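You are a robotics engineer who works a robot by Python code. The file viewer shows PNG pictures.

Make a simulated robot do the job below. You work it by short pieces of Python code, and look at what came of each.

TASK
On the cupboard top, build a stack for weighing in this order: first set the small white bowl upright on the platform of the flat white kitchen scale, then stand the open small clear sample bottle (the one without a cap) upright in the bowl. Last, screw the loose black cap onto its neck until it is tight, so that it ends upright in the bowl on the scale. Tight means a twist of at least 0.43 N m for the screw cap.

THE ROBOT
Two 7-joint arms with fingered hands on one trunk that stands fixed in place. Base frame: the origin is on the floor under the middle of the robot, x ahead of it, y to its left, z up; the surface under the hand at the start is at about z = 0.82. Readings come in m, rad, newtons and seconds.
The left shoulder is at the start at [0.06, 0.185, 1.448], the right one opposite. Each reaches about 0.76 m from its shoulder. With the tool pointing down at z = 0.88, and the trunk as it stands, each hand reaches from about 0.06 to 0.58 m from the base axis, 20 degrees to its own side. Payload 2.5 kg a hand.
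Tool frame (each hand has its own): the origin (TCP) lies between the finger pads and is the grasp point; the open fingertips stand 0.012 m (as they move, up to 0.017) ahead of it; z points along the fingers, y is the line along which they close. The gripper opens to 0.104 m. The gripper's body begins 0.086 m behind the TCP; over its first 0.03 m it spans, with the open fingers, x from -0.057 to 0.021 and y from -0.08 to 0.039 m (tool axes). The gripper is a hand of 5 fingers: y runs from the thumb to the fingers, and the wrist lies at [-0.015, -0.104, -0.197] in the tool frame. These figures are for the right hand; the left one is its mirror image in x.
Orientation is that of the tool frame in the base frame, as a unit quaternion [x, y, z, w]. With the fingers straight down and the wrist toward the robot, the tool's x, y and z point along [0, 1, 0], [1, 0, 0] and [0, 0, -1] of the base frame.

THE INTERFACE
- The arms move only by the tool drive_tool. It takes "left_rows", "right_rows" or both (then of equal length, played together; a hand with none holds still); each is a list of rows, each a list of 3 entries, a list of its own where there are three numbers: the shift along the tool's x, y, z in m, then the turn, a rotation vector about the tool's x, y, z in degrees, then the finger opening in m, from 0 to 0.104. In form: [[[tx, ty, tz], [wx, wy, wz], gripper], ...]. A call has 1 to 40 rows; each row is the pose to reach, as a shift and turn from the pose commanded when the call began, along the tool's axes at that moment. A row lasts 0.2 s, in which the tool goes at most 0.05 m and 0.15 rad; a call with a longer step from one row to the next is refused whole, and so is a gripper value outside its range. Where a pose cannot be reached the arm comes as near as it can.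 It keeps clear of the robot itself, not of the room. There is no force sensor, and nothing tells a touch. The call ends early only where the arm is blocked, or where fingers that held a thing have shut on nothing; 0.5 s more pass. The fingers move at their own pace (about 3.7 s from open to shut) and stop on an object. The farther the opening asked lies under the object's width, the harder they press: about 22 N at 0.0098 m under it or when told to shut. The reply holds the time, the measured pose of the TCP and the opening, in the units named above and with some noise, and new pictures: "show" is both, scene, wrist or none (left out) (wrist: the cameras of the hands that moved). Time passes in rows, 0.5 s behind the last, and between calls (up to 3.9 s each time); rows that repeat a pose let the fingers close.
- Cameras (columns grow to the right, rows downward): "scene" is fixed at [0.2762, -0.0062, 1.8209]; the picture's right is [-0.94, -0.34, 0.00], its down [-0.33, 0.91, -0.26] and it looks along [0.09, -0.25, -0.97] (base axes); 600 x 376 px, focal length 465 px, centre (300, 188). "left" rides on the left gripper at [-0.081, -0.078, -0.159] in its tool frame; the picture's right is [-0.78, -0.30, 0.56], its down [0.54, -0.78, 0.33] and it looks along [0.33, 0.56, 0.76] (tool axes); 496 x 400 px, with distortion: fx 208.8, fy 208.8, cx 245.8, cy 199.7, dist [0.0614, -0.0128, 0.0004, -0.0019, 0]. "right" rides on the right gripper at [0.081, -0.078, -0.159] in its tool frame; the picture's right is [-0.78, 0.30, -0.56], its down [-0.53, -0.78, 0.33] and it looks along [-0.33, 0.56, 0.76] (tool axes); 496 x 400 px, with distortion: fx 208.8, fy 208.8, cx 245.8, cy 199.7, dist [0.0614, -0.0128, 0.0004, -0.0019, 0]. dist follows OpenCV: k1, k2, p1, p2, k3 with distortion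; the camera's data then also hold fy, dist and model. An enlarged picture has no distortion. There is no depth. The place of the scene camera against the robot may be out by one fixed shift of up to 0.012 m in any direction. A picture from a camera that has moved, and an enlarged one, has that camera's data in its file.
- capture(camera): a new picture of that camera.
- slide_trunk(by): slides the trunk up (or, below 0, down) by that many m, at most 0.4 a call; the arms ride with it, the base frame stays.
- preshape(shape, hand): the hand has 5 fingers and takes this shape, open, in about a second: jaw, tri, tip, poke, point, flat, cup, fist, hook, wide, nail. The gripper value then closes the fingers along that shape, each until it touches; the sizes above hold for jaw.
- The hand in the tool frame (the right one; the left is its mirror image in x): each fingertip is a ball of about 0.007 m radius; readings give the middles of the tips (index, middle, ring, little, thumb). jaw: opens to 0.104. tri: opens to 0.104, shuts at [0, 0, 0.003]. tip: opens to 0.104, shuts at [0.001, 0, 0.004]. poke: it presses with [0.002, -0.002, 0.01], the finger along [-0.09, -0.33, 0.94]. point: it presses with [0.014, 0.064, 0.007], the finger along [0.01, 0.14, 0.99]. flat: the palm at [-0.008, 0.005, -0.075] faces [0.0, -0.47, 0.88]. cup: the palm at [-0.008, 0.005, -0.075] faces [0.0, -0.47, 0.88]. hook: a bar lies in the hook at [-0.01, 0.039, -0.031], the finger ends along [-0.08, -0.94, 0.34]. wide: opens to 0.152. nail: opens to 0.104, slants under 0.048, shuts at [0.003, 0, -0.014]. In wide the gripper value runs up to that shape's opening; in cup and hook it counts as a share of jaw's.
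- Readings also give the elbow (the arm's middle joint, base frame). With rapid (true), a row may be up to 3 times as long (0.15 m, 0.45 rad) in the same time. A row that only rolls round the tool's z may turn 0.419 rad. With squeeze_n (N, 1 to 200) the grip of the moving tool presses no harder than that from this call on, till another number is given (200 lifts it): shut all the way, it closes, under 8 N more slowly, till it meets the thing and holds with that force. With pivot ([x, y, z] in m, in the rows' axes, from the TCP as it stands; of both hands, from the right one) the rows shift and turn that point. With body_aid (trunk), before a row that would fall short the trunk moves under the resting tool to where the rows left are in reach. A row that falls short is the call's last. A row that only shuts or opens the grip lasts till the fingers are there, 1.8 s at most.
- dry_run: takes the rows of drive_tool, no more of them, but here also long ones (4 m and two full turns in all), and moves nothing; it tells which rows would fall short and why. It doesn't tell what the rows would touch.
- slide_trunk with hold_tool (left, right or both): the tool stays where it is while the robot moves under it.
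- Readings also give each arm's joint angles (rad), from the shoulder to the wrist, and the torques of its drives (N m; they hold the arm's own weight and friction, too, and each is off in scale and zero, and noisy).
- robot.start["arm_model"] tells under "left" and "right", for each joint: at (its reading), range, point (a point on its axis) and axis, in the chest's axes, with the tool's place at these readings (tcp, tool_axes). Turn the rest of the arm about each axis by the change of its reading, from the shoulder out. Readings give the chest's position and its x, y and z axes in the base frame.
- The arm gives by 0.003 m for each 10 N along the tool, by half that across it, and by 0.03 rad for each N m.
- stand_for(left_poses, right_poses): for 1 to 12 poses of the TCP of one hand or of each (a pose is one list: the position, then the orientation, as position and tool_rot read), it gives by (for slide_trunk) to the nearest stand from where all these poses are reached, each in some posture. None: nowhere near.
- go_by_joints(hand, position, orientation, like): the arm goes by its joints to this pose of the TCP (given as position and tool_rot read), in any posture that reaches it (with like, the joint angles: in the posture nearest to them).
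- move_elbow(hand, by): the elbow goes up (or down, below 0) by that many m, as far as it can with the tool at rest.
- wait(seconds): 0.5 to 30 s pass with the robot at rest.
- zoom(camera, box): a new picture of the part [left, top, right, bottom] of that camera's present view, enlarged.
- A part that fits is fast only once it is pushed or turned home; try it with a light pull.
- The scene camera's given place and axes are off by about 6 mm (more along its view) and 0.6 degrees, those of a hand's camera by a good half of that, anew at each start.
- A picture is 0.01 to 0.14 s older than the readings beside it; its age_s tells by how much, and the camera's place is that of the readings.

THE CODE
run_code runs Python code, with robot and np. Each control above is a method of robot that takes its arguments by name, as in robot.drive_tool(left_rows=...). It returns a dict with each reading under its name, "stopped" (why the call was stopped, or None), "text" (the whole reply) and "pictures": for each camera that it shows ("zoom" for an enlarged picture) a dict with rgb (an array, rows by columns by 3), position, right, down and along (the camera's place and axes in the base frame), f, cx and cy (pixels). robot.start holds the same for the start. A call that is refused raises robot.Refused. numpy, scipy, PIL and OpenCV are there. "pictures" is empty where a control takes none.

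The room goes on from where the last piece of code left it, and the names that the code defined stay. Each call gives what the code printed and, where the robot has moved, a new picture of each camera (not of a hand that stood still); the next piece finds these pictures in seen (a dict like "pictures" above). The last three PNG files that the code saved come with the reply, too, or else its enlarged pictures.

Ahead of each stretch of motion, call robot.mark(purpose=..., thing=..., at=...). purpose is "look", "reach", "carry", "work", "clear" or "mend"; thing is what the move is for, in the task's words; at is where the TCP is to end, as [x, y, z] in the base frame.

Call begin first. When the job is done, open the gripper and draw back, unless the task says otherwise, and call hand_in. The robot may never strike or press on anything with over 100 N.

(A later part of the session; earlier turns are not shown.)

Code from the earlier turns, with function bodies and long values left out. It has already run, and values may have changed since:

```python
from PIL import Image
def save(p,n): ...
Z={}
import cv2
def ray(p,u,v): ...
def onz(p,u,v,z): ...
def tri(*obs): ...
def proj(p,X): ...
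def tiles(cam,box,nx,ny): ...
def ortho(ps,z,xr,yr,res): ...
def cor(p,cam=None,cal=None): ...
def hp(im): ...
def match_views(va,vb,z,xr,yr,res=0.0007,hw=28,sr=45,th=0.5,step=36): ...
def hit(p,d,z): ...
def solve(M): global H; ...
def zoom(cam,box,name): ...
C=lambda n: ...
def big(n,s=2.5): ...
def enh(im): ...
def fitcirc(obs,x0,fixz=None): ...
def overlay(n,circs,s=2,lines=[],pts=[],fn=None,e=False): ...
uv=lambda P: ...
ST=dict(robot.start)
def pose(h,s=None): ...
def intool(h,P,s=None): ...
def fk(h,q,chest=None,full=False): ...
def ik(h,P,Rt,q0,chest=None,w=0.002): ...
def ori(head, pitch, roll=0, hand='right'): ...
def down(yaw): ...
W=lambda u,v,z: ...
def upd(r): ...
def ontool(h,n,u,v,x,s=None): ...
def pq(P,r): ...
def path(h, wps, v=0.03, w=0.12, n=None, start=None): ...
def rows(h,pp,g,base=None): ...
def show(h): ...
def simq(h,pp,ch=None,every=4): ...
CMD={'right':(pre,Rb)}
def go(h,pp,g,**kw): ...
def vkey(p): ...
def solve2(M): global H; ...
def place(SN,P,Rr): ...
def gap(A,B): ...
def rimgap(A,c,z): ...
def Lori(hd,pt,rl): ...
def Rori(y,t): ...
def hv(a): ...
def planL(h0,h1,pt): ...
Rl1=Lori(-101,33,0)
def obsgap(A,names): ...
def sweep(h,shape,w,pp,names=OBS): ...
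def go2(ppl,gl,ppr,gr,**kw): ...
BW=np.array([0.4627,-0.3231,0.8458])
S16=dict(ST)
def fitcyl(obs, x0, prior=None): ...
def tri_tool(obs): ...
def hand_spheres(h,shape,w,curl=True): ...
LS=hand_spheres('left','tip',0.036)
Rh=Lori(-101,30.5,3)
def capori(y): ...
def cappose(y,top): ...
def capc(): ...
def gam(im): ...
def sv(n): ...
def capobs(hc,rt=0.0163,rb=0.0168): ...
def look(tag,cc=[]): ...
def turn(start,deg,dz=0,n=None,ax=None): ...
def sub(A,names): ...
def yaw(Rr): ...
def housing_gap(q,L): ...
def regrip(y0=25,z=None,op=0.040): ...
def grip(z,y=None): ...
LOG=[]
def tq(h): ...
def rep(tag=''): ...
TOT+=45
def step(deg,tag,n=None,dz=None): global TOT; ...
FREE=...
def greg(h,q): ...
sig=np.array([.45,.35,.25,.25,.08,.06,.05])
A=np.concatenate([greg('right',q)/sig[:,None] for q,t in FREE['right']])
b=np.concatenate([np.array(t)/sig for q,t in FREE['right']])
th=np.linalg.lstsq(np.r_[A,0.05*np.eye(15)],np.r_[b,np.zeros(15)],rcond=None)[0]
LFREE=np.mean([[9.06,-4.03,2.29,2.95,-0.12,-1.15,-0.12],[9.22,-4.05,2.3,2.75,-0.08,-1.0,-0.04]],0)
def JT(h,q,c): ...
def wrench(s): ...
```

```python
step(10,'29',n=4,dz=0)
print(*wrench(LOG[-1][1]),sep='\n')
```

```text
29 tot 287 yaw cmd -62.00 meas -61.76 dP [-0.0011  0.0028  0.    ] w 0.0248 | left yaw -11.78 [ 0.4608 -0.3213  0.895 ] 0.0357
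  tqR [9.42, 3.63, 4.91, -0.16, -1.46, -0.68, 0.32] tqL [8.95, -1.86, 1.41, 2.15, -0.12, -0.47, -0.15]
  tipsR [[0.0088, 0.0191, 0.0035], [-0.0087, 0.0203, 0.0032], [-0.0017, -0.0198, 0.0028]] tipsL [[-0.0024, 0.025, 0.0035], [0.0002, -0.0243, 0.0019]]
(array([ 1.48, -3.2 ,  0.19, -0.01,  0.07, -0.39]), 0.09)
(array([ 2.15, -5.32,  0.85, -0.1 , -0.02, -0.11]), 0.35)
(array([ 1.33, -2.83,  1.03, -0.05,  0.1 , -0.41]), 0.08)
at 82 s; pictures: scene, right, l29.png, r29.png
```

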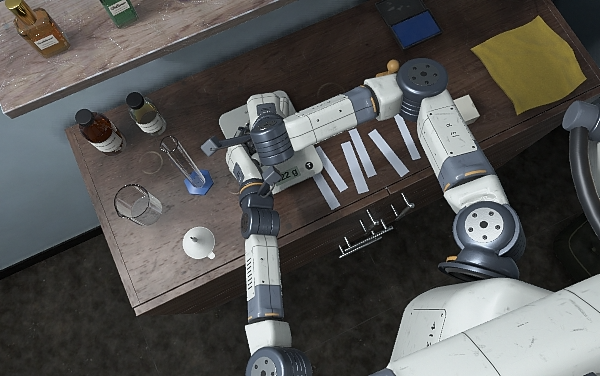

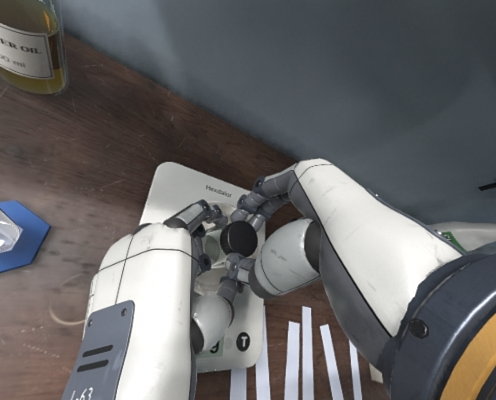

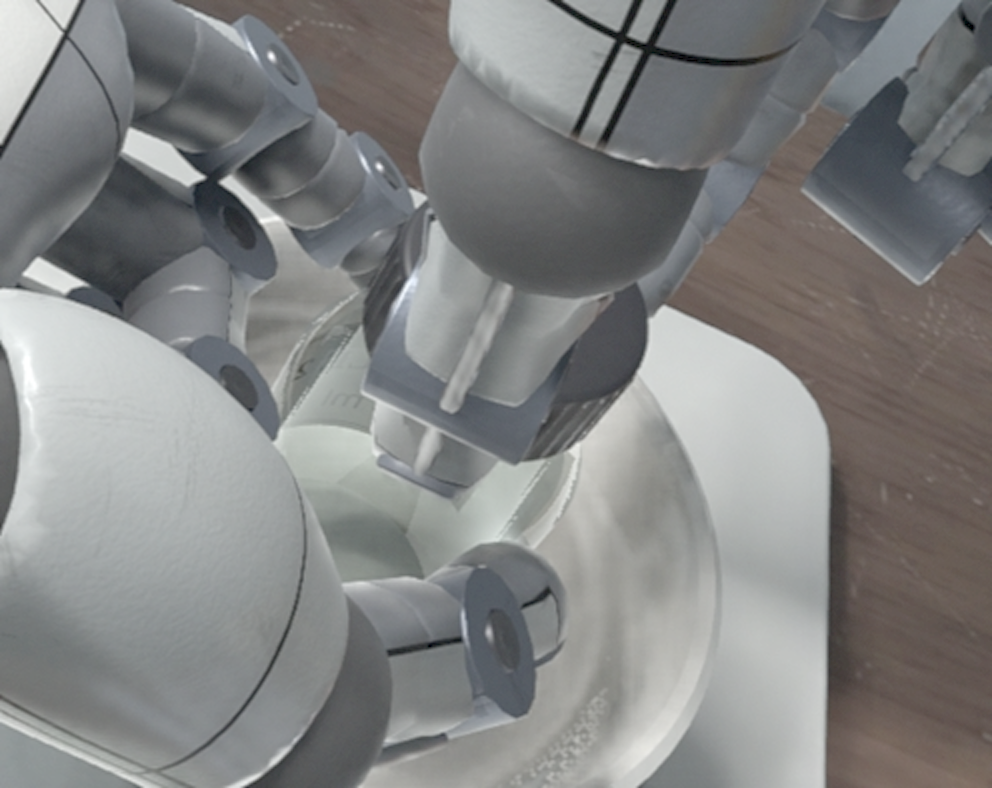

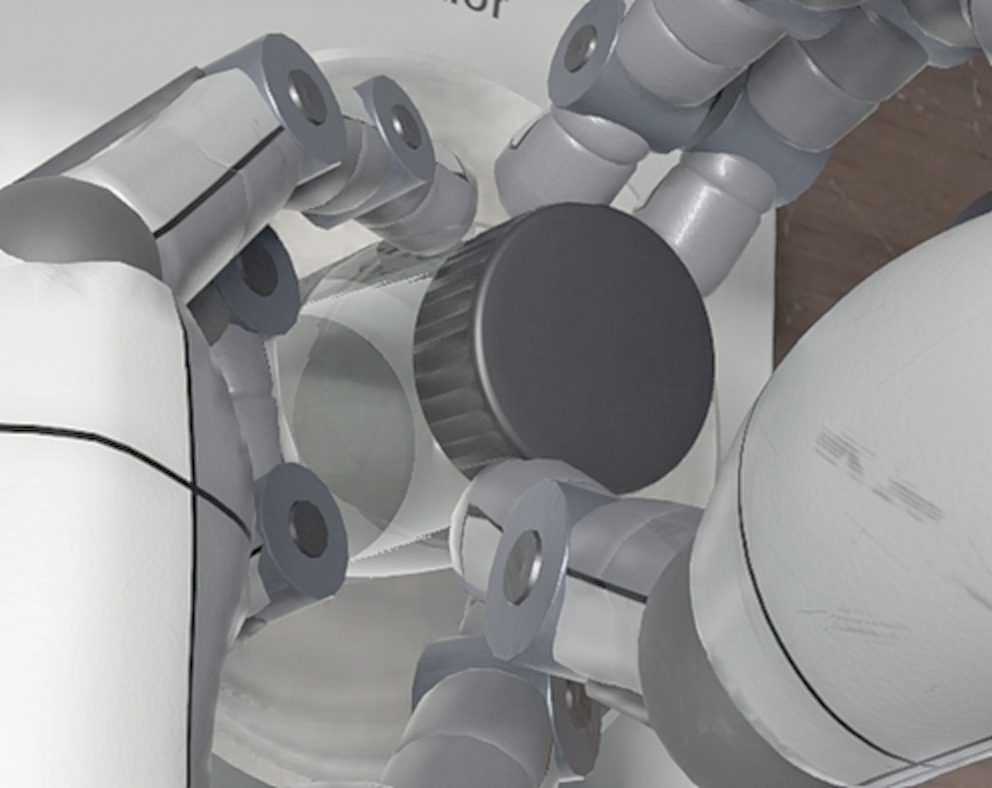

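```python
for s in [dict(zip(['right_joint angles','right_joint torques','left_joint angles','left_joint torques'],v)) for v in [
 ([0.944,1.241,-1.091,1.99,0.719,-1.356,1.414],[6.18,3.8,3.93,0.85,-0.72,0.03,0.04],[0.944,-0.257,-1.454,0.85,-2.677,0.216,-1.461],[8.73,-3.72,2.04,2.87,-0.17,-0.86,-0.16]),
 ([1.023,0.949,-1.098,1.81,0.663,-1.899,1.969],[8.25,2.93,4.18,0.65,-0.77,-0.03,0.1],[0.944,-0.255,-1.456,0.852,-2.676,0.216,-1.461],[8.78,-4.27,1.63,2.77,-0.05,-0.95,-0.16])]]: print('stroke1',wrench(s)[0])
upd(robot.wait(seconds=0.5));rep('wait');print(wrench(ST)[0])
def crop(n,box,s=5):
    im=Z[n]['rgb'][box[1]//2:box[3]//2,box[0]//2:box[2]//2];im=cv2.resize(im,None,fx=s,fy=s,interpolation=cv2.INTER_CUBIC)
    g=cv2.cvtColor(im,cv2.COLOR_RGB2GRAY);return cv2.createCLAHE(4,(4,4)).apply(g)
Image.fromarray(np.concatenate([crop(n,(260,280,500,520)) for n in ['l27','l28','l29']],1)).save('cmp.png')
Image.fromarray(np.concatenate([crop(n,(380,180,620,520)) for n in ['r27','r28','r29']],1)).save('cmp2.png')
zoom('scene',[235,108,305,190],'s29');sv('s29')
```

```text
stroke1 (array([ 0.37, -1.02, -3.21,  0.05, -0.12, -0.  ]), 0.09)
stroke1 (array([ 1.82, -1.85, -3.05,  0.19, -0.  , -0.02]), 0.09)
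wait yaw cmd -62.00 meas -61.76 dP [-0.0009  0.0024  0.0002] w 0.0249 | left yaw -11.84 [ 0.4605 -0.3202  0.8952] 0.0362
  tqR [9.02, 3.7, 4.8, 0.1, -1.28, -0.57, 0.29] tqL [9.28, -2.61, 2.01, 1.96, -0.08, -0.69, 0.04]
  tipsR [[0.0103, 0.0191, 0.0039], [-0.0087, 0.0203, 0.0032], [0.0007, -0.0193, 0.0023]] tipsL [[-0.0044, 0.0261, 0.0048], [-0.0001, -0.0232, 0.002]]
(array([ 1.11, -2.88, -0.3 ,  0.06,  0.02, -0.32]), 0.09)
at 82 s; pictures: scene, cmp.png, cmp2.png, s29.png
```

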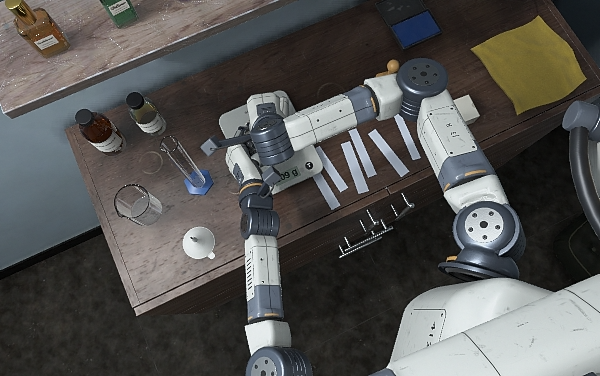

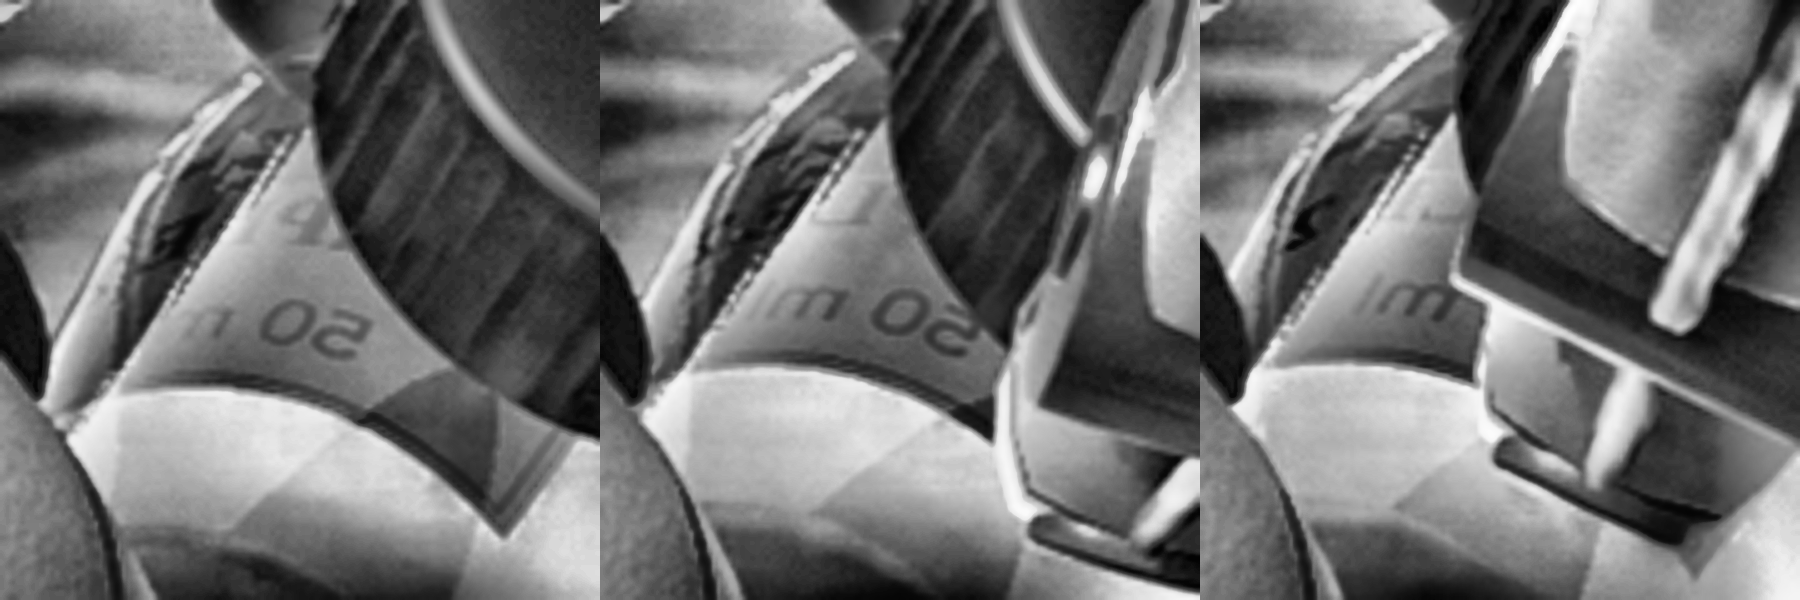

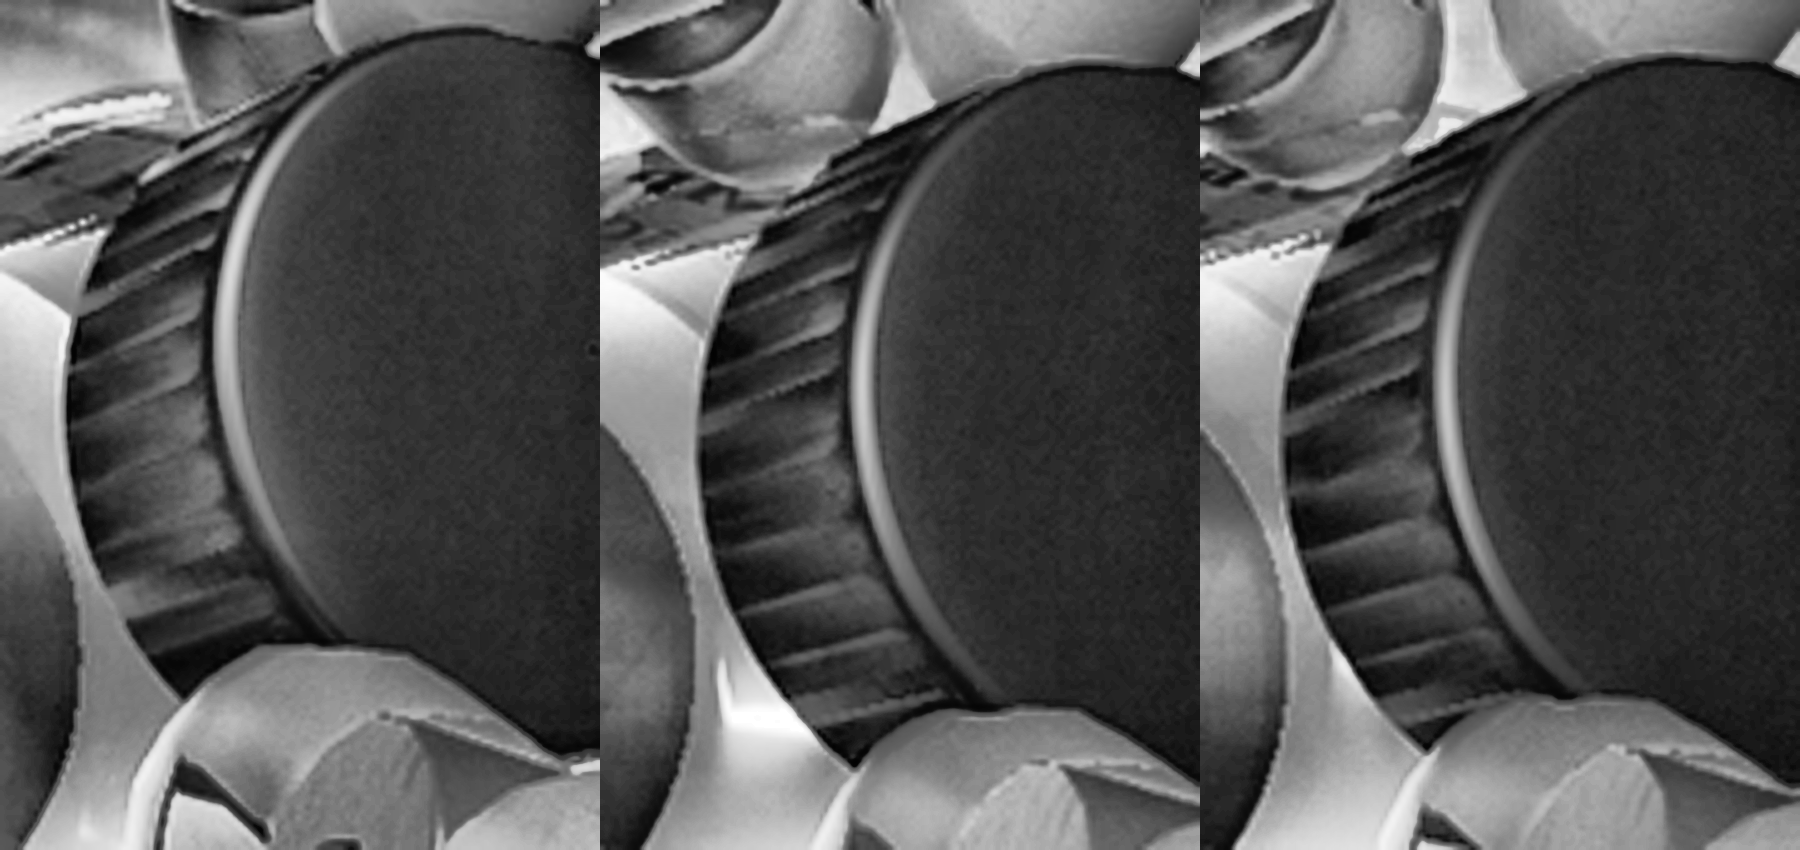

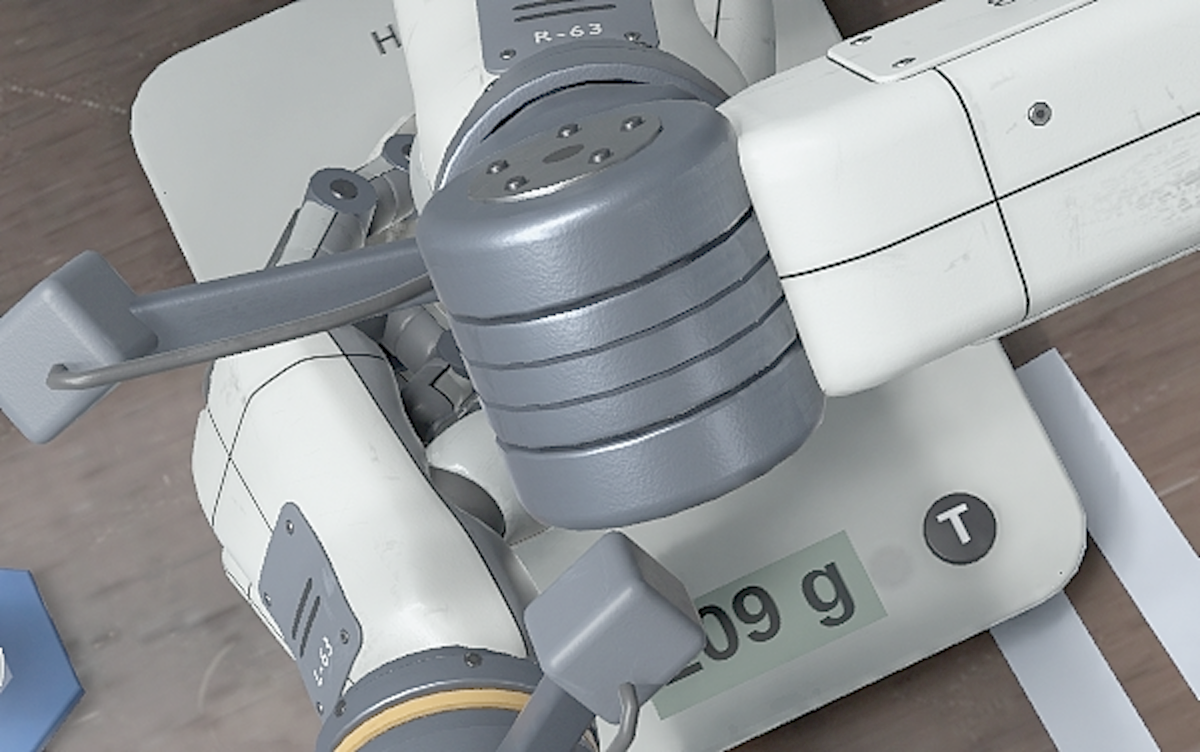

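```python
print('no-touch closed',rimgap(place(LS,np.array([0.4617,-0.321,0.8946]),Rl1),BW[:2],0.881),rimgap(place(LS,np.array([0.462,-0.3205,0.8961]),Rh),BW[:2],0.881),'now',rimgap(place(LS,*pose('left')),BW[:2],0.881))
print('touch open',rimgap(place(hand_spheres('left','tip',0.056,False),*pose('left',S16)),BW[:2],0.881))
LT=hand_spheres('left','tri',0.036);LTo=hand_spheres('left','tri',0.05,False)
def slim(SN):
    S=SN[0].copy();k=[i for i,n in enumerate(SN[1]) if n=='flange'];S[k,3]=np.minimum(S[k,3],0.042);return S,SN[1]
RS=slim(hand_spheres('right','tri',0.026));RSo=slim(hand_spheres('right','tri',0.04,False))
BX=np.array([0.4625,-0.3226,0.8455])
for pt,hg_ in [(38,0.043),(42,0.040),(46,0.038),(50,0.036)]:
  for rl in [0,4]:
    Rl=Lori(-101,pt,rl);Pl=BX+[0,0,hg_]-Rl.apply([0,0,.0025]);L=place(LT,Pl,Rl)
    print('pitch',pt,'roll',rl,'idx h %.4f'%((Pl+Rl.apply([-.009,.025,.004]))[2]-BX[2]),'rim',[('%.4f'%rimgap(sub(place(S,Pl,Rl),[n]),BW[:2],0.881)[0],n) for S in (LT,LTo) for n in ['mid','ring','thumb']])
    for t,SS in [(0,RS),(0,RSo)]:
        o=[]
        for y in range(-80,41,10):
            Rr=Rori(y,t);g=gap(place(SS,np.array([BX[0],BX[1],0.9245])-Rr.apply([0,0.0015,0]),Rr),L);o.append(f'{y}:{g[0]*1000:.0f}{g[1][:2]}/{g[2][:2]}')
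        print('   ',' '.join(o))
```

```text
no-touch closed (np.float64(0.0017732250823398097), 'ring') (np.float64(0.002190654914881783), 'ring') now (np.float64(0.0012972925508989877), 'ring')
touch open (np.float64(0.0027181540814877384), 'ring')
pitch 38 roll 0 idx h 0.0492 rim [('0.0025', 'mid'), ('0.0012', 'ring'), ('0.0123', 'thumb'), ('-0.0004', 'mid'), ('0.0043', 'ring'), ('0.0081', 'thumb')]
    -80:-6fl/ca -70:-13fl/ca -60:-12fl/ca -50:-6fl/ca -40:6fl/ca -30:6in/in -20:-2ca/ca -10:-8ca/ca 0:-1ca/ca 10:2in/in 20:1in/in 30:2in/in 40:-1mi/in
    -80:-6fl/ca -70:-13fl/ca -60:-12fl/ca -50:-6fl/ca -40:2th/th -30:3in/in -20:-2ca/ca -10:-8ca/ca 0:-1ca/ca 10:-3in/in 20:-5in/in 30:-5in/in 40:-6mi/in
pitch 38 roll 4 idx h 0.0509 rim [('0.0046', 'mid'), ('0.0023', 'ring'), ('0.0101', 'thumb'), ('0.0020', 'mid'), ('0.0051', 'ring'), ('0.0059', 'thumb')]
    -80:7fl/ca -70:-1fl/ca -60:-3fl/ca -50:1fl/ca -40:5in/in -30:4in/in -20:3in/in -10:-1ca/ca 0:1ca/ca 10:-1in/in 20:-1in/in 30:-1in/in 40:-3mi/in
    -80:7fl/ca -70:-1fl/ca -60:-3fl/ca -50:1fl/ca -40:4in/in -30:1in/in -20:-1in/in -10:-3in/in 0:-3in/in 10:-5in/in 20:-7in/in 30:-7in/in 40:-8mi/in
pitch 42 roll 0 idx h 0.0457 rim [('0.0011', 'mid'), ('0.0015', 'ring'), ('0.0108', 'thumb'), ('-0.0024', 'mid'), ('0.0046', 'ring'), ('0.0063', 'thumb')]
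    -80:-9fl/ca -70:-17fl/ca -60:-19fl/ca -50:-15fl/ca -40:-5fl/ca -30:2br/ca -20:-1br/ca -10:-7ca/ca 0:-6ca/ca 10:-0in/in 20:-1in/in 30:-1in/in 40:-3mi/in
    -80:-9fl/ca -70:-17fl/ca -60:-19fl/ca -50:-15fl/ca -40:-5fl/ca -30:2br/ca -20:-1br/ca -10:-7ca/ca 0:-6ca/ca 10:-4in/in 20:-7in/in 30:-7in/in 40:-8mi/in
pitch 42 roll 4 idx h 0.0474 rim [('0.0031', 'mid'), ('0.0025', 'ring'), ('0.0086', 'thumb'), ('0.0003', 'mid'), ('0.0055', 'ring'), ('0.0042', 'thumb')]
    -80:5fl/ca -70:-4fl/ca -60:-9fl/ca -50:-8fl/ca -40:-1fl/ca -30:4in/in -20:3in/in -10:-0ca/ca 0:-4ca/ca 10:-2in/in 20:-3in/in 30:-3in/in 40:-5mi/in
    -80:3th/pa -70:-4fl/ca -60:-9fl/ca -50:-8fl/ca -40:-1fl/ca -30:2in/in -20:-1in/in -10:-2in/in 0:-4in/in 10:-7in/in 20:-9in/in 30:-10in/in 40:-9mi/in
pitch 46 roll 0 idx h 0.0432 rim [('0.0005', 'mid'), ('0.0027', 'ring'), ('0.0100', 'thumb'), ('-0.0033', 'mid'), ('0.0057', 'ring'), ('0.0052', 'thumb')]
    -80:-9fl/ca -70:-20fl/ca -60:-26fl/ca -50:-25fl/ca -40:-16fl/ca -30:-4fl/ca -20:-5br/ca -10:-5br/ca 0:-7ca/ca 10:-2in/in 20:-3in/in 30:-4in/in 40:-5mi/in
    -80:-9fl/ca -70:-20fl/ca -60:-26fl/ca -50:-25fl/ca -40:-16fl/ca -30:-4fl/ca -20:-5br/ca -10:-5br/ca 0:-7ca/ca 10:-7in/in 20:-10in/in 30:-10in/in 40:-10mi/in
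pitch 46 roll 4 idx h 0.0449 rim [('0.0024', 'mid'), ('0.0037', 'ring'), ('0.0079', 'thumb'), ('-0.0005', 'mid'), ('0.0068', 'ring'), ('0.0032', 'thumb')]
    -80:2th/pa -70:-6fl/ca -60:-13fl/ca -50:-15fl/ca -40:-10fl/ca -30:-1fl/ca -20:3in/in -10:1in/in 0:-5ca/ca 10:-5in/in 20:-6in/in 30:-6in/in 40:-7mi/in
    -80:-2th/pa -70:-6fl/ca -60:-13fl/ca -50:-15fl/ca -40:-10fl/ca -30:-1fl/ca -20:-1in/in -10:-3in/in 0:-6in/in 10:-9in/in 20:-11in/in 30:-12in/in 40:-11in/in
pitch 50 roll 0 idx h 0.0406 rim [('-0.0000', 'mid'), ('0.0038', 'ring'), ('0.0093', 'thumb'), ('-0.0043', 'mid'), ('0.0069', 'ring'), ('0.0042', 'thumb')]
    -80:-7fl/ca -70:-19fl/ca -60:-29fl/ca -50:-33fl/ca -40:-28fl/ca -30:-17fl/ca -20:-8br/ca -10:-8br/ca 0:-4br/ca 10:-5in/in 20:-6in/in 30:-7in/in 40:-8mi/in
    -80:-7fl/ca -70:-19fl/ca -60:-29fl/ca -50:-33fl/ca -40:-28fl/ca -30:-17fl/ca -20:-8br/ca -10:-8br/ca 0:-6in/in 10:-9in/in 20:-12in/in 30:-13in/in 40:-13mi/in
pitch 50 roll 4 idx h 0.0424 rim [('0.0018', 'mid'), ('0.0049', 'ring'), ('0.0072', 'thumb'), ('-0.0013', 'mid'), ('0.0080', 'ring'), ('0.0022', 'thumb')]
    -80:-3th/pa -70:-5fl/ca -60:-15fl/ca -50:-20fl/ca -40:-18fl/ca -30:-11fl/ca -20:1fl/ca -10:-2in/in 0:-5in/in 10:-7in/in 20:-9in/in 30:-9in/in 40:-10mi/in
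    -80:-7th/pa -70:-5fl/ca -60:-15fl/ca -50:-20fl/ca -40:-18fl/ca -30:-11fl/ca -20:-2in/in -10:-5in/in 0:-8in/in 10:-11in/in 20:-14in/in 30:-14in/in 40:-14in/in
at 82 s; pictures: none, as the robot has not moved
```

```python
for pt,hg_,rl in [(36,0.0445,0),(38,0.043,0),(38,0.043,3),(40,0.0415,2),(42,0.040,3),(42,0.039,6)]:
    Rl=Lori(-101,pt,rl);Pl=BX+[0,0,hg_]-Rl.apply([0,0,.0025]);L=place(LT,Pl,Rl)
    print('pitch',pt,'roll',rl,'idx h %.4f'%((Pl+Rl.apply([-.009,.025,.004]))[2]-BX[2]),'rim',[('%.4f'%rimgap(sub(place(S,Pl,Rl),[n]),BW[:2],0.881)[0],n) for S in (LT,hand_spheres('left','tri',0.046,False)) for n in ['mid','ring','thumb']])
    for t,SS in [(10,RS),(10,RSo),(18,RS)]:
        o=[]
        for y in range(-70,31,10):
            Rr=Rori(y,t);g=gap(place(SS,np.array([BX[0],BX[1],0.921])-Rr.apply([0,0.0015,0.0035]),Rr),L);o.append(f'{y}:{g[0]*1000:.0f}{g[1][:2]}/{g[2][:2]}')
        print('   ',t,' '.join(o))
zoom('right',[195,195,255,255],'r30');sv('r30')
```

```text
pitch 36 roll 0 idx h 0.0509 rim [('0.0032', 'mid'), ('0.0011', 'ring'), ('0.0131', 'thumb'), ('0.0010', 'mid'), ('0.0041', 'ring'), ('0.0103', 'thumb')]
    10 -70:-10fl/ca -60:3fl/ca -50:8th/th -40:7th/th -30:6in/in -20:6in/in -10:6in/in 0:6in/in 10:4in/in 20:3in/in 30:2mi/in
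    10 -70:-10fl/ca -60:3fl/ca -50:2th/th -40:2th/th -30:4in/in -20:2in/in -10:1in/in 0:1in/in 10:-0in/in 20:-2in/in 30:-3in/in
    18 -70:-0fl/ca -60:9th/th -50:8th/th -40:7th/th -30:7in/in -20:7in/in -10:7in/in 0:6mi/in 10:5mi/in 20:3mi/in 30:1mi/in
pitch 38 roll 0 idx h 0.0492 rim [('0.0025', 'mid'), ('0.0012', 'ring'), ('0.0123', 'thumb'), ('0.0000', 'mid'), ('0.0043', 'ring'), ('0.0094', 'thumb')]
    10 -70:-15fl/ca -60:-3fl/ca -50:8th/th -40:8th/th -30:7in/in -20:6in/in -10:6in/in 0:6in/in 10:4in/in 20:2in/in 30:2mi/in
    10 -70:-15fl/ca -60:-3fl/ca -50:2th/th -40:2th/th -30:4th/th -20:2in/in -10:1in/in 0:1in/in 10:-1in/in 20:-3in/in 30:-4in/in
    18 -70:-5fl/ca -60:9th/th -50:8th/th -40:8th/th -30:8in/in -20:7in/in -10:7in/in 0:7in/in 10:5in/in 20:3mi/in 30:1mi/in
pitch 38 roll 3 idx h 0.0505 rim [('0.0041', 'mid'), ('0.0020', 'ring'), ('0.0108', 'thumb'), ('0.0022', 'mid'), ('0.0049', 'ring'), ('0.0078', 'thumb')]
    10 -70:-12fl/ca -60:-1fl/ca -50:9in/in -40:7in/in -30:5in/in -20:4in/in -10:4in/in 0:4in/in 10:2in/in 20:1in/in 30:0mi/in
    10 -70:-12fl/ca -60:-1fl/ca -50:4th/th -40:4th/th -30:2in/in -20:0in/in -10:-1in/in 0:-1in/in 10:-3in/in 20:-5in/in 30:-6in/in
    18 -70:-6fl/ca -60:10th/th -50:9th/th -40:7in/in -30:6in/in -20:5in/in -10:5in/in 0:5in/in 10:3in/in 20:1mi/in 30:-1mi/in
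pitch 40 roll 2 idx h 0.0483 rim [('0.0027', 'mid'), ('0.0019', 'ring'), ('0.0105', 'thumb'), ('0.0005', 'mid'), ('0.0049', 'ring'), ('0.0075', 'thumb')]
    10 -70:-18fl/ca -60:-7fl/ca -50:7fl/ca -40:8in/in -30:6in/in -20:5in/in -10:5in/in 0:4in/in 10:2in/in 20:0in/in 30:-0mi/in
    10 -70:-18fl/ca -60:-7fl/ca -50:3th/th -40:4th/th -30:4in/in -20:1in/in -10:-0in/in 0:-1in/in 10:-3in/in 20:-5in/in 30:-7in/in
    18 -70:-12fl/ca -60:6fl/ca -50:9th/th -40:9in/in -30:7in/in -20:6in/in -10:6in/in 0:5in/in 10:3in/in 20:1in/in 30:-0mi/in
pitch 42 roll 3 idx h 0.0470 rim [('0.0025', 'mid'), ('0.0023', 'ring'), ('0.0092', 'thumb'), ('0.0003', 'mid'), ('0.0053', 'ring'), ('0.0060', 'thumb')]
    10 -70:-20fl/ca -60:-11fl/ca -50:2fl/ca -40:7in/in -30:6in/in -20:5in/in -10:4in/in 0:2in/in 10:0in/in 20:-1in/in 30:-2in/in
    10 -70:-20fl/ca -60:-11fl/ca -50:2fl/ca -40:4th/th -30:3in/in -20:1in/in -10:-1in/in 0:-2in/in 10:-5in/in 20:-7in/in 30:-8in/in
    18 -70:-17fl/ca -60:-0fl/ca -50:10th/th -40:8in/in -30:7in/in -20:6in/in -10:5in/in 0:4in/in 10:2in/in 20:-0in/in 30:-1mi/in
pitch 42 roll 6 idx h 0.0473 rim [('0.0034', 'mid'), ('0.0021', 'ring'), ('0.0066', 'thumb'), ('0.0016', 'mid'), ('0.0045', 'ring'), ('0.0034', 'thumb')]
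    10 -70:-12fl/ca -60:-6fl/ca -50:5fl/ca -40:6in/in -30:4in/in -20:3in/in -10:3in/in 0:1in/in 10:-1in/in 20:-3in/in 30:-3in/in
    10 -70:-12fl/ca -60:-6fl/ca -50:5fl/ca -40:5in/in -30:2in/in -20:-0in/in -10:-2in/in 0:-3in/in 10:-5in/in 20:-7in/in 30:-9in/in
    18 -70:-15fl/ca -60:0fl/ca -50:9in/in -40:7in/in -30:5in/in -20:4in/in -10:4in/in 0:2in/in 10:0in/in 20:-1in/in 30:-2in/in
at 82 s; pictures: r30.png
```

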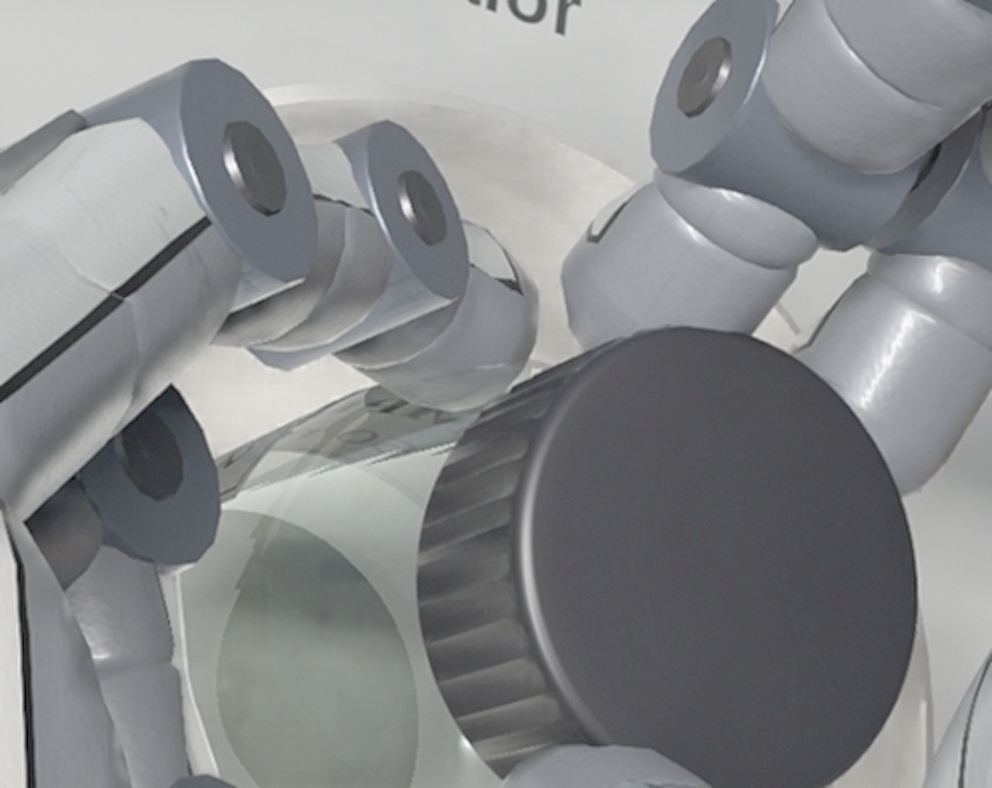

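```python
P,Rr=CMD['right'];P1=P+[0,0,-0.0045]
ppr=[(P+[0,0,-0.0015],Rr),(P+[0,0,-0.003],Rr),(P1,Rr)]+turn((P1,Rr),-13,0,n=4)
print(robot.dry_run(right_rows=rows('right',ppr,0.0,CMD['right']))['text'].split('\n')[0])
robot.mark(purpose='work',thing='black screw cap',at=ppr[-1][0].tolist())
go2([CMD['left']]*len(ppr),0.0,ppr,0.0);TOT+=13;rep('31');print(*wrench(ST),sep='\n')
look('31')
```

```text
every row is in reach
31 yaw cmd -75.00 meas -73.90 dP [-0.0003  0.004   0.0018] w 0.0241 | left yaw -12.19 [ 0.4604 -0.3214  0.8957] 0.0347
  tqR [6.5, 4.36, 2.91, -1.17, -0.97, -1.19, 0.43] tqL [8.61, -1.18, 1.4, 1.86, 0.09, -0.27, 0.06]
  tipsR [[0.0103, 0.0191, 0.0039], [-0.0087, 0.0203, 0.0032], [-0.0014, -0.0205, 0.0021]] tipsL [[0.0011, 0.0259, 0.0037], [-0.0001, -0.0232, 0.002]]
(array([ 0.21, -5.46, -6.45, -0.01,  0.02, -0.59]), 0.09)
(array([ 3.78, -7.4 ,  0.66, -0.06, -0.08, -0.59]), 0.36)
(array([-0.86, -3.49, -2.33, -0.21,  0.01, -0.62]), 0.08)
at 84 s; pictures: scene, right, s31.png, l31.png, r31.png
```

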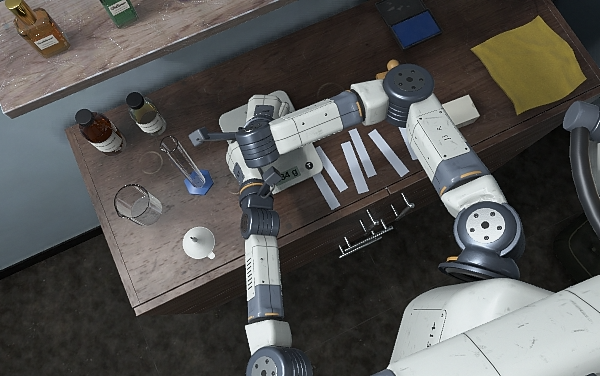

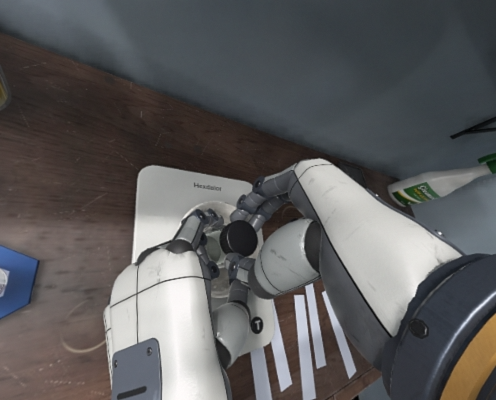

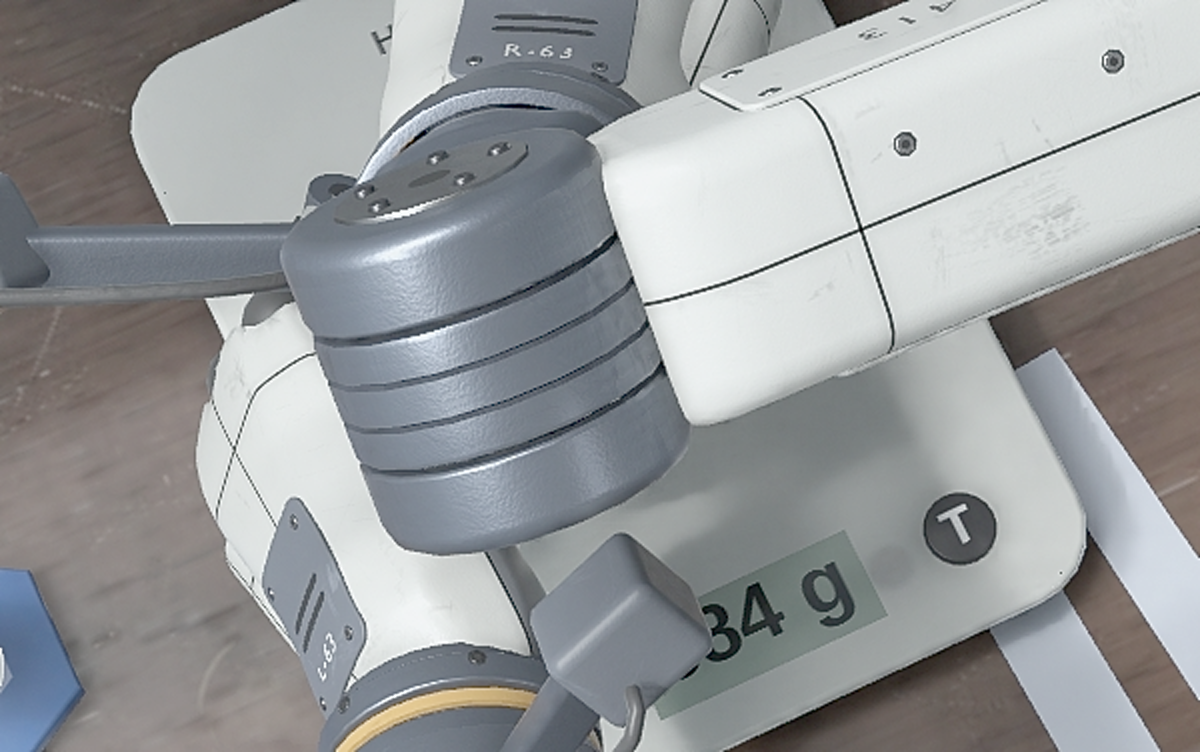

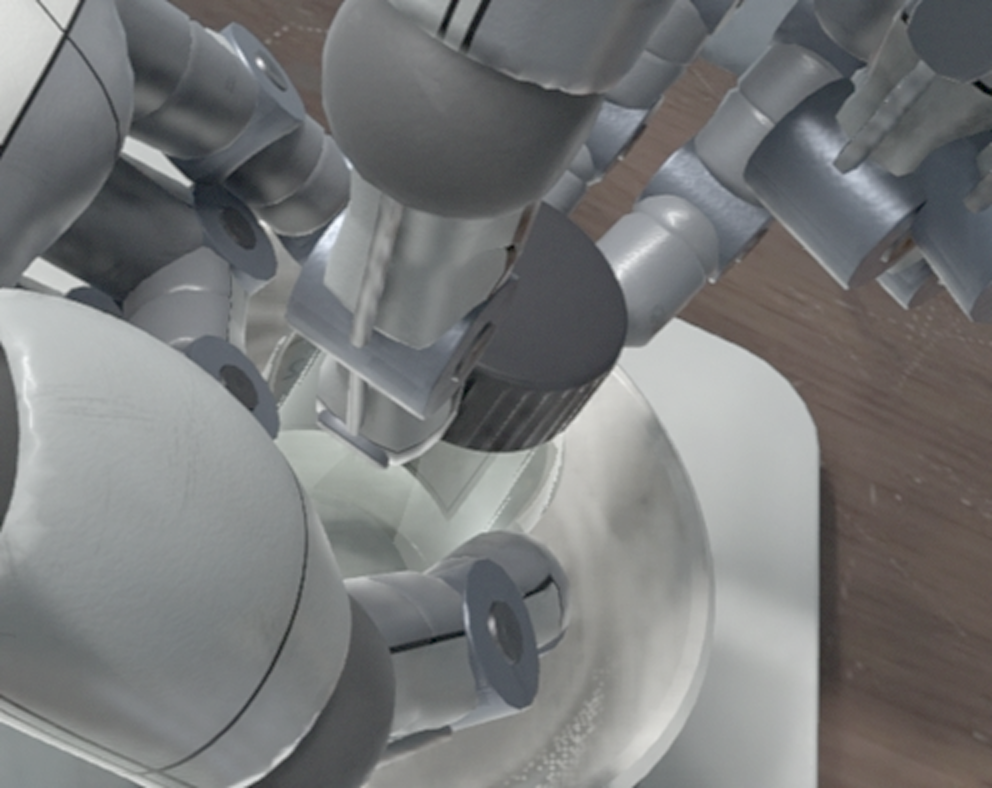

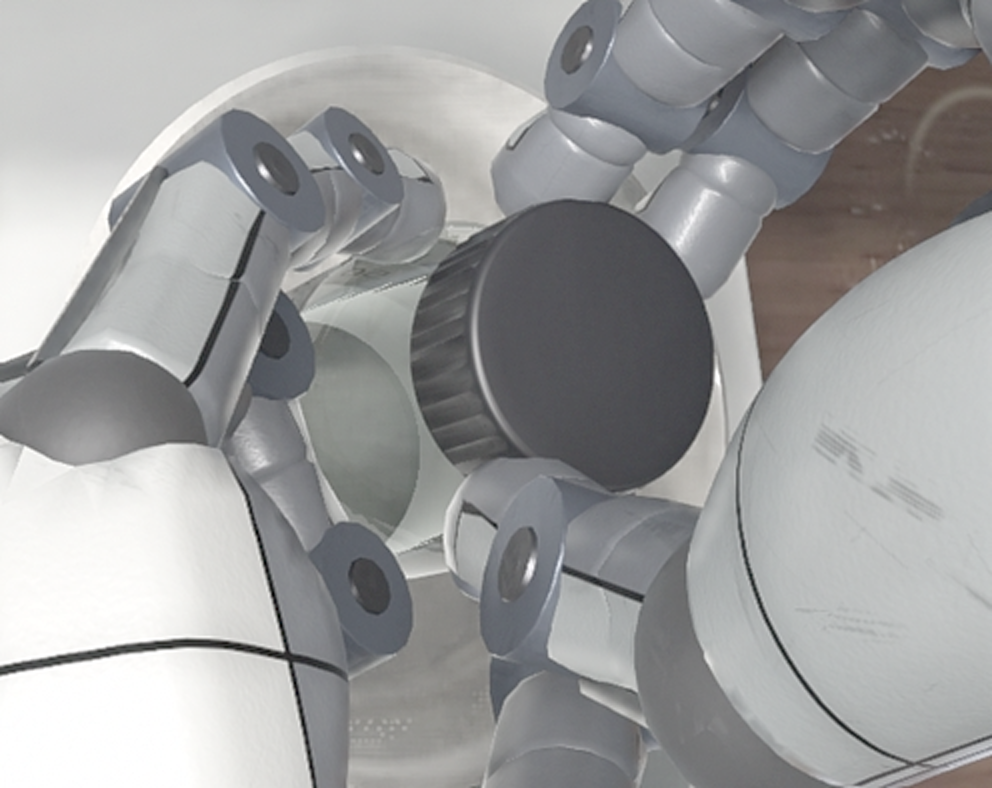

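```python
upd(robot.wait(seconds=0.5));rep('wait2');print(*wrench(ST),sep='\n');print(ST['right_joint angles'])
print('hands gap',gap(place(RS,*pose('right')),place(LS,*pose('left'))))
Image.fromarray(np.concatenate([crop(n,(380,180,620,520)) for n in ['r28','r29','r31']],1)).save('cmp2.png')
zoom('left',[215,200,300,275],'l32');sv('l32')
```

```text
wait2 yaw cmd -75.00 meas -73.90 dP [-0.0004  0.004   0.0018] w 0.0245 | left yaw -12.26 [ 0.4604 -0.3214  0.8958] 0.0347
  tqR [6.69, 4.81, 2.83, -0.94, -0.99, -1.08, 0.39] tqL [8.08, -1.37, 1.74, 1.56, -0.05, -0.22, 0.09]
  tipsR [[0.0103, 0.0191, 0.0039], [-0.0087, 0.0203, 0.0032], [-0.0014, -0.0205, 0.0021]] tipsL [[0.0011, 0.0259, 0.0037], [-0.0001, -0.0232, 0.002]]
(array([ 0.18, -5.79, -6.52,  0.04, -0.04, -0.47]), 0.09)
(array([ 2.52, -5.37,  1.34, -0.02,  0.02, -0.77]), 0.36)
(array([-0.94, -3.61, -2.11, -0.18, -0.04, -0.51]), 0.08)
[1.058, 0.925, -1.138, 1.766, 0.681, -1.906, 1.932]
hands gap (np.float64(0.006636536185212372), 'thumb', 'mid')
at 84 s; pictures: scene, cmp2.png, l32.png
```

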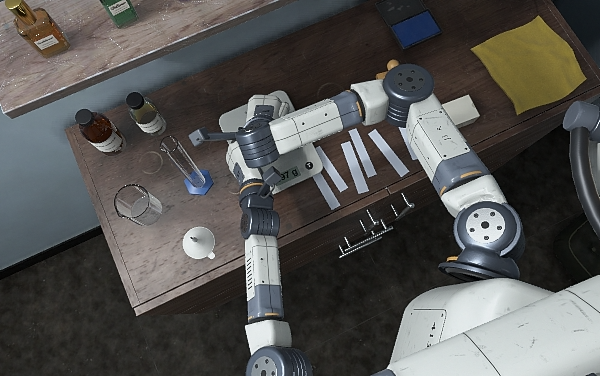

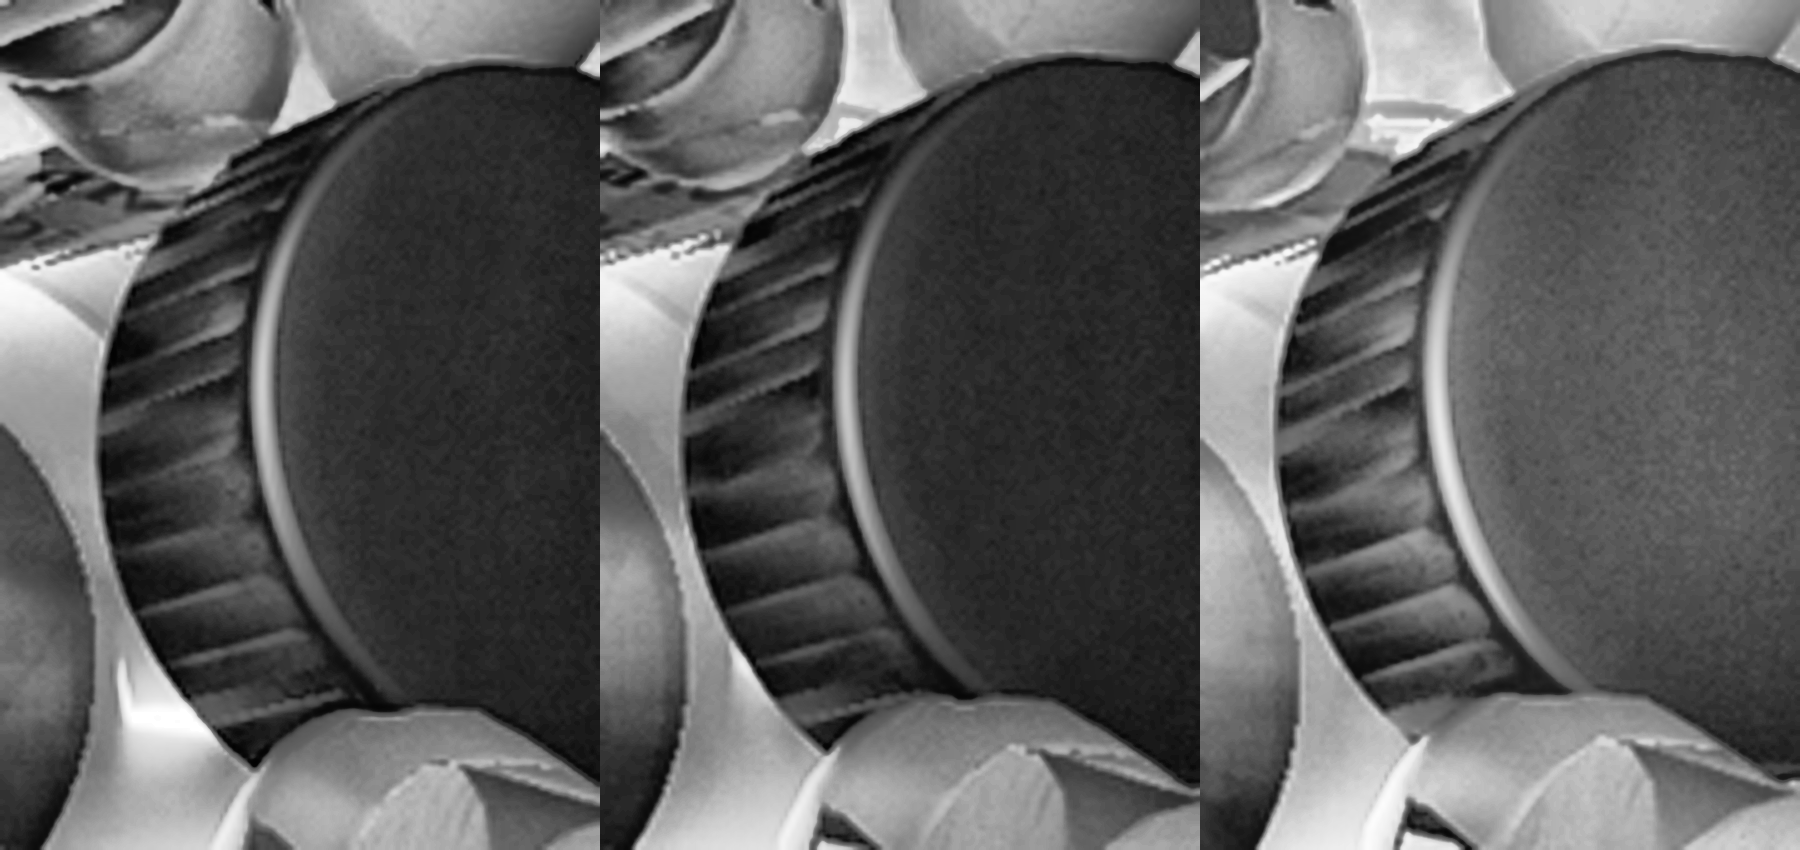

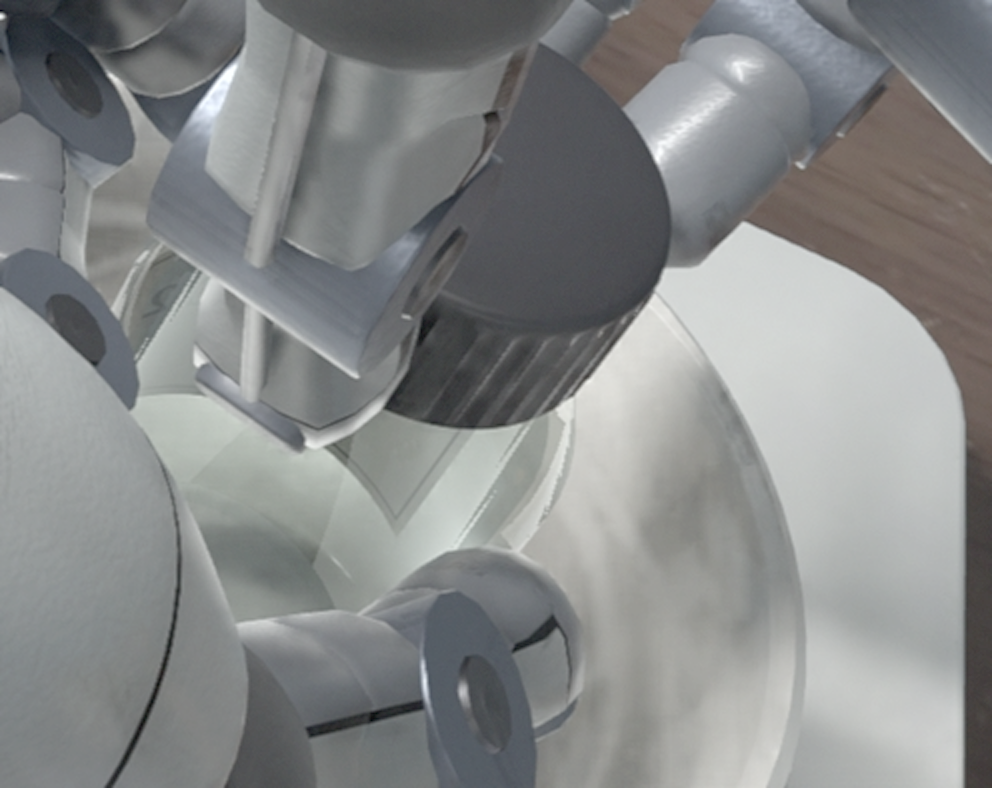

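```python
P,Rr=CMD['right'];P1=P+[0,0,-0.0025]
ppr=[(P+[0,0,-0.0015],Rr),(P1,Rr)]+turn((P1,Rr),-7,0,n=3)
d=robot.dry_run(right_rows=rows('right',ppr,0.0,CMD['right']))['text'].split('\n')[0];print(d,sweep('right','tri',0.03,ppr,['cyl']))
if 'every row' in d:
    robot.mark(purpose='work',thing='black screw cap',at=ppr[-1][0].tolist())
    go('right',ppr,0.0);TOT+=7;rep('33');print(*wrench(ST),sep='\n');print(ST['right_joint angles'])
    look('33')
```

```text
every row is in reach {'cyl': 0.017}
33 yaw cmd -82.00 meas -82.21 dP [-0.0003 -0.0018  0.0003] w 0.0195 | left yaw -11.82 [ 0.4608 -0.3183  0.8941] 0.0344
  tqR [7.14, 0.7, 3.47, 2.15, 0.71, -0.69, -0.12] tqL [9.06, -3.09, 2.8, 2.31, -0.24, -0.53, 0.08]
  tipsR [[0.006, 0.0104, 0.0009], [-0.0095, 0.0124, -0.0008], [0.0152, 0.0062, -0.0081]] tipsL [[-0.0001, 0.0209, 0.0021], [-0.0016, -0.0273, 0.0026]]
(array([-4.65,  3.58, -2.07,  0.14,  0.01, -0.11]), 0.09)
(array([ 0.35, -0.3 , -0.01, -0.15,  0.18, -1.01]), 0.35)
(array([-5.34,  4.87,  0.61,  0.  , -0.02, -0.1 ]), 0.08)
[1.056, 0.871, -1.124, 1.688, 0.672, -1.977, 2.028]
at 86 s; pictures: scene, right, s33.png, l33.png, r33.png
```

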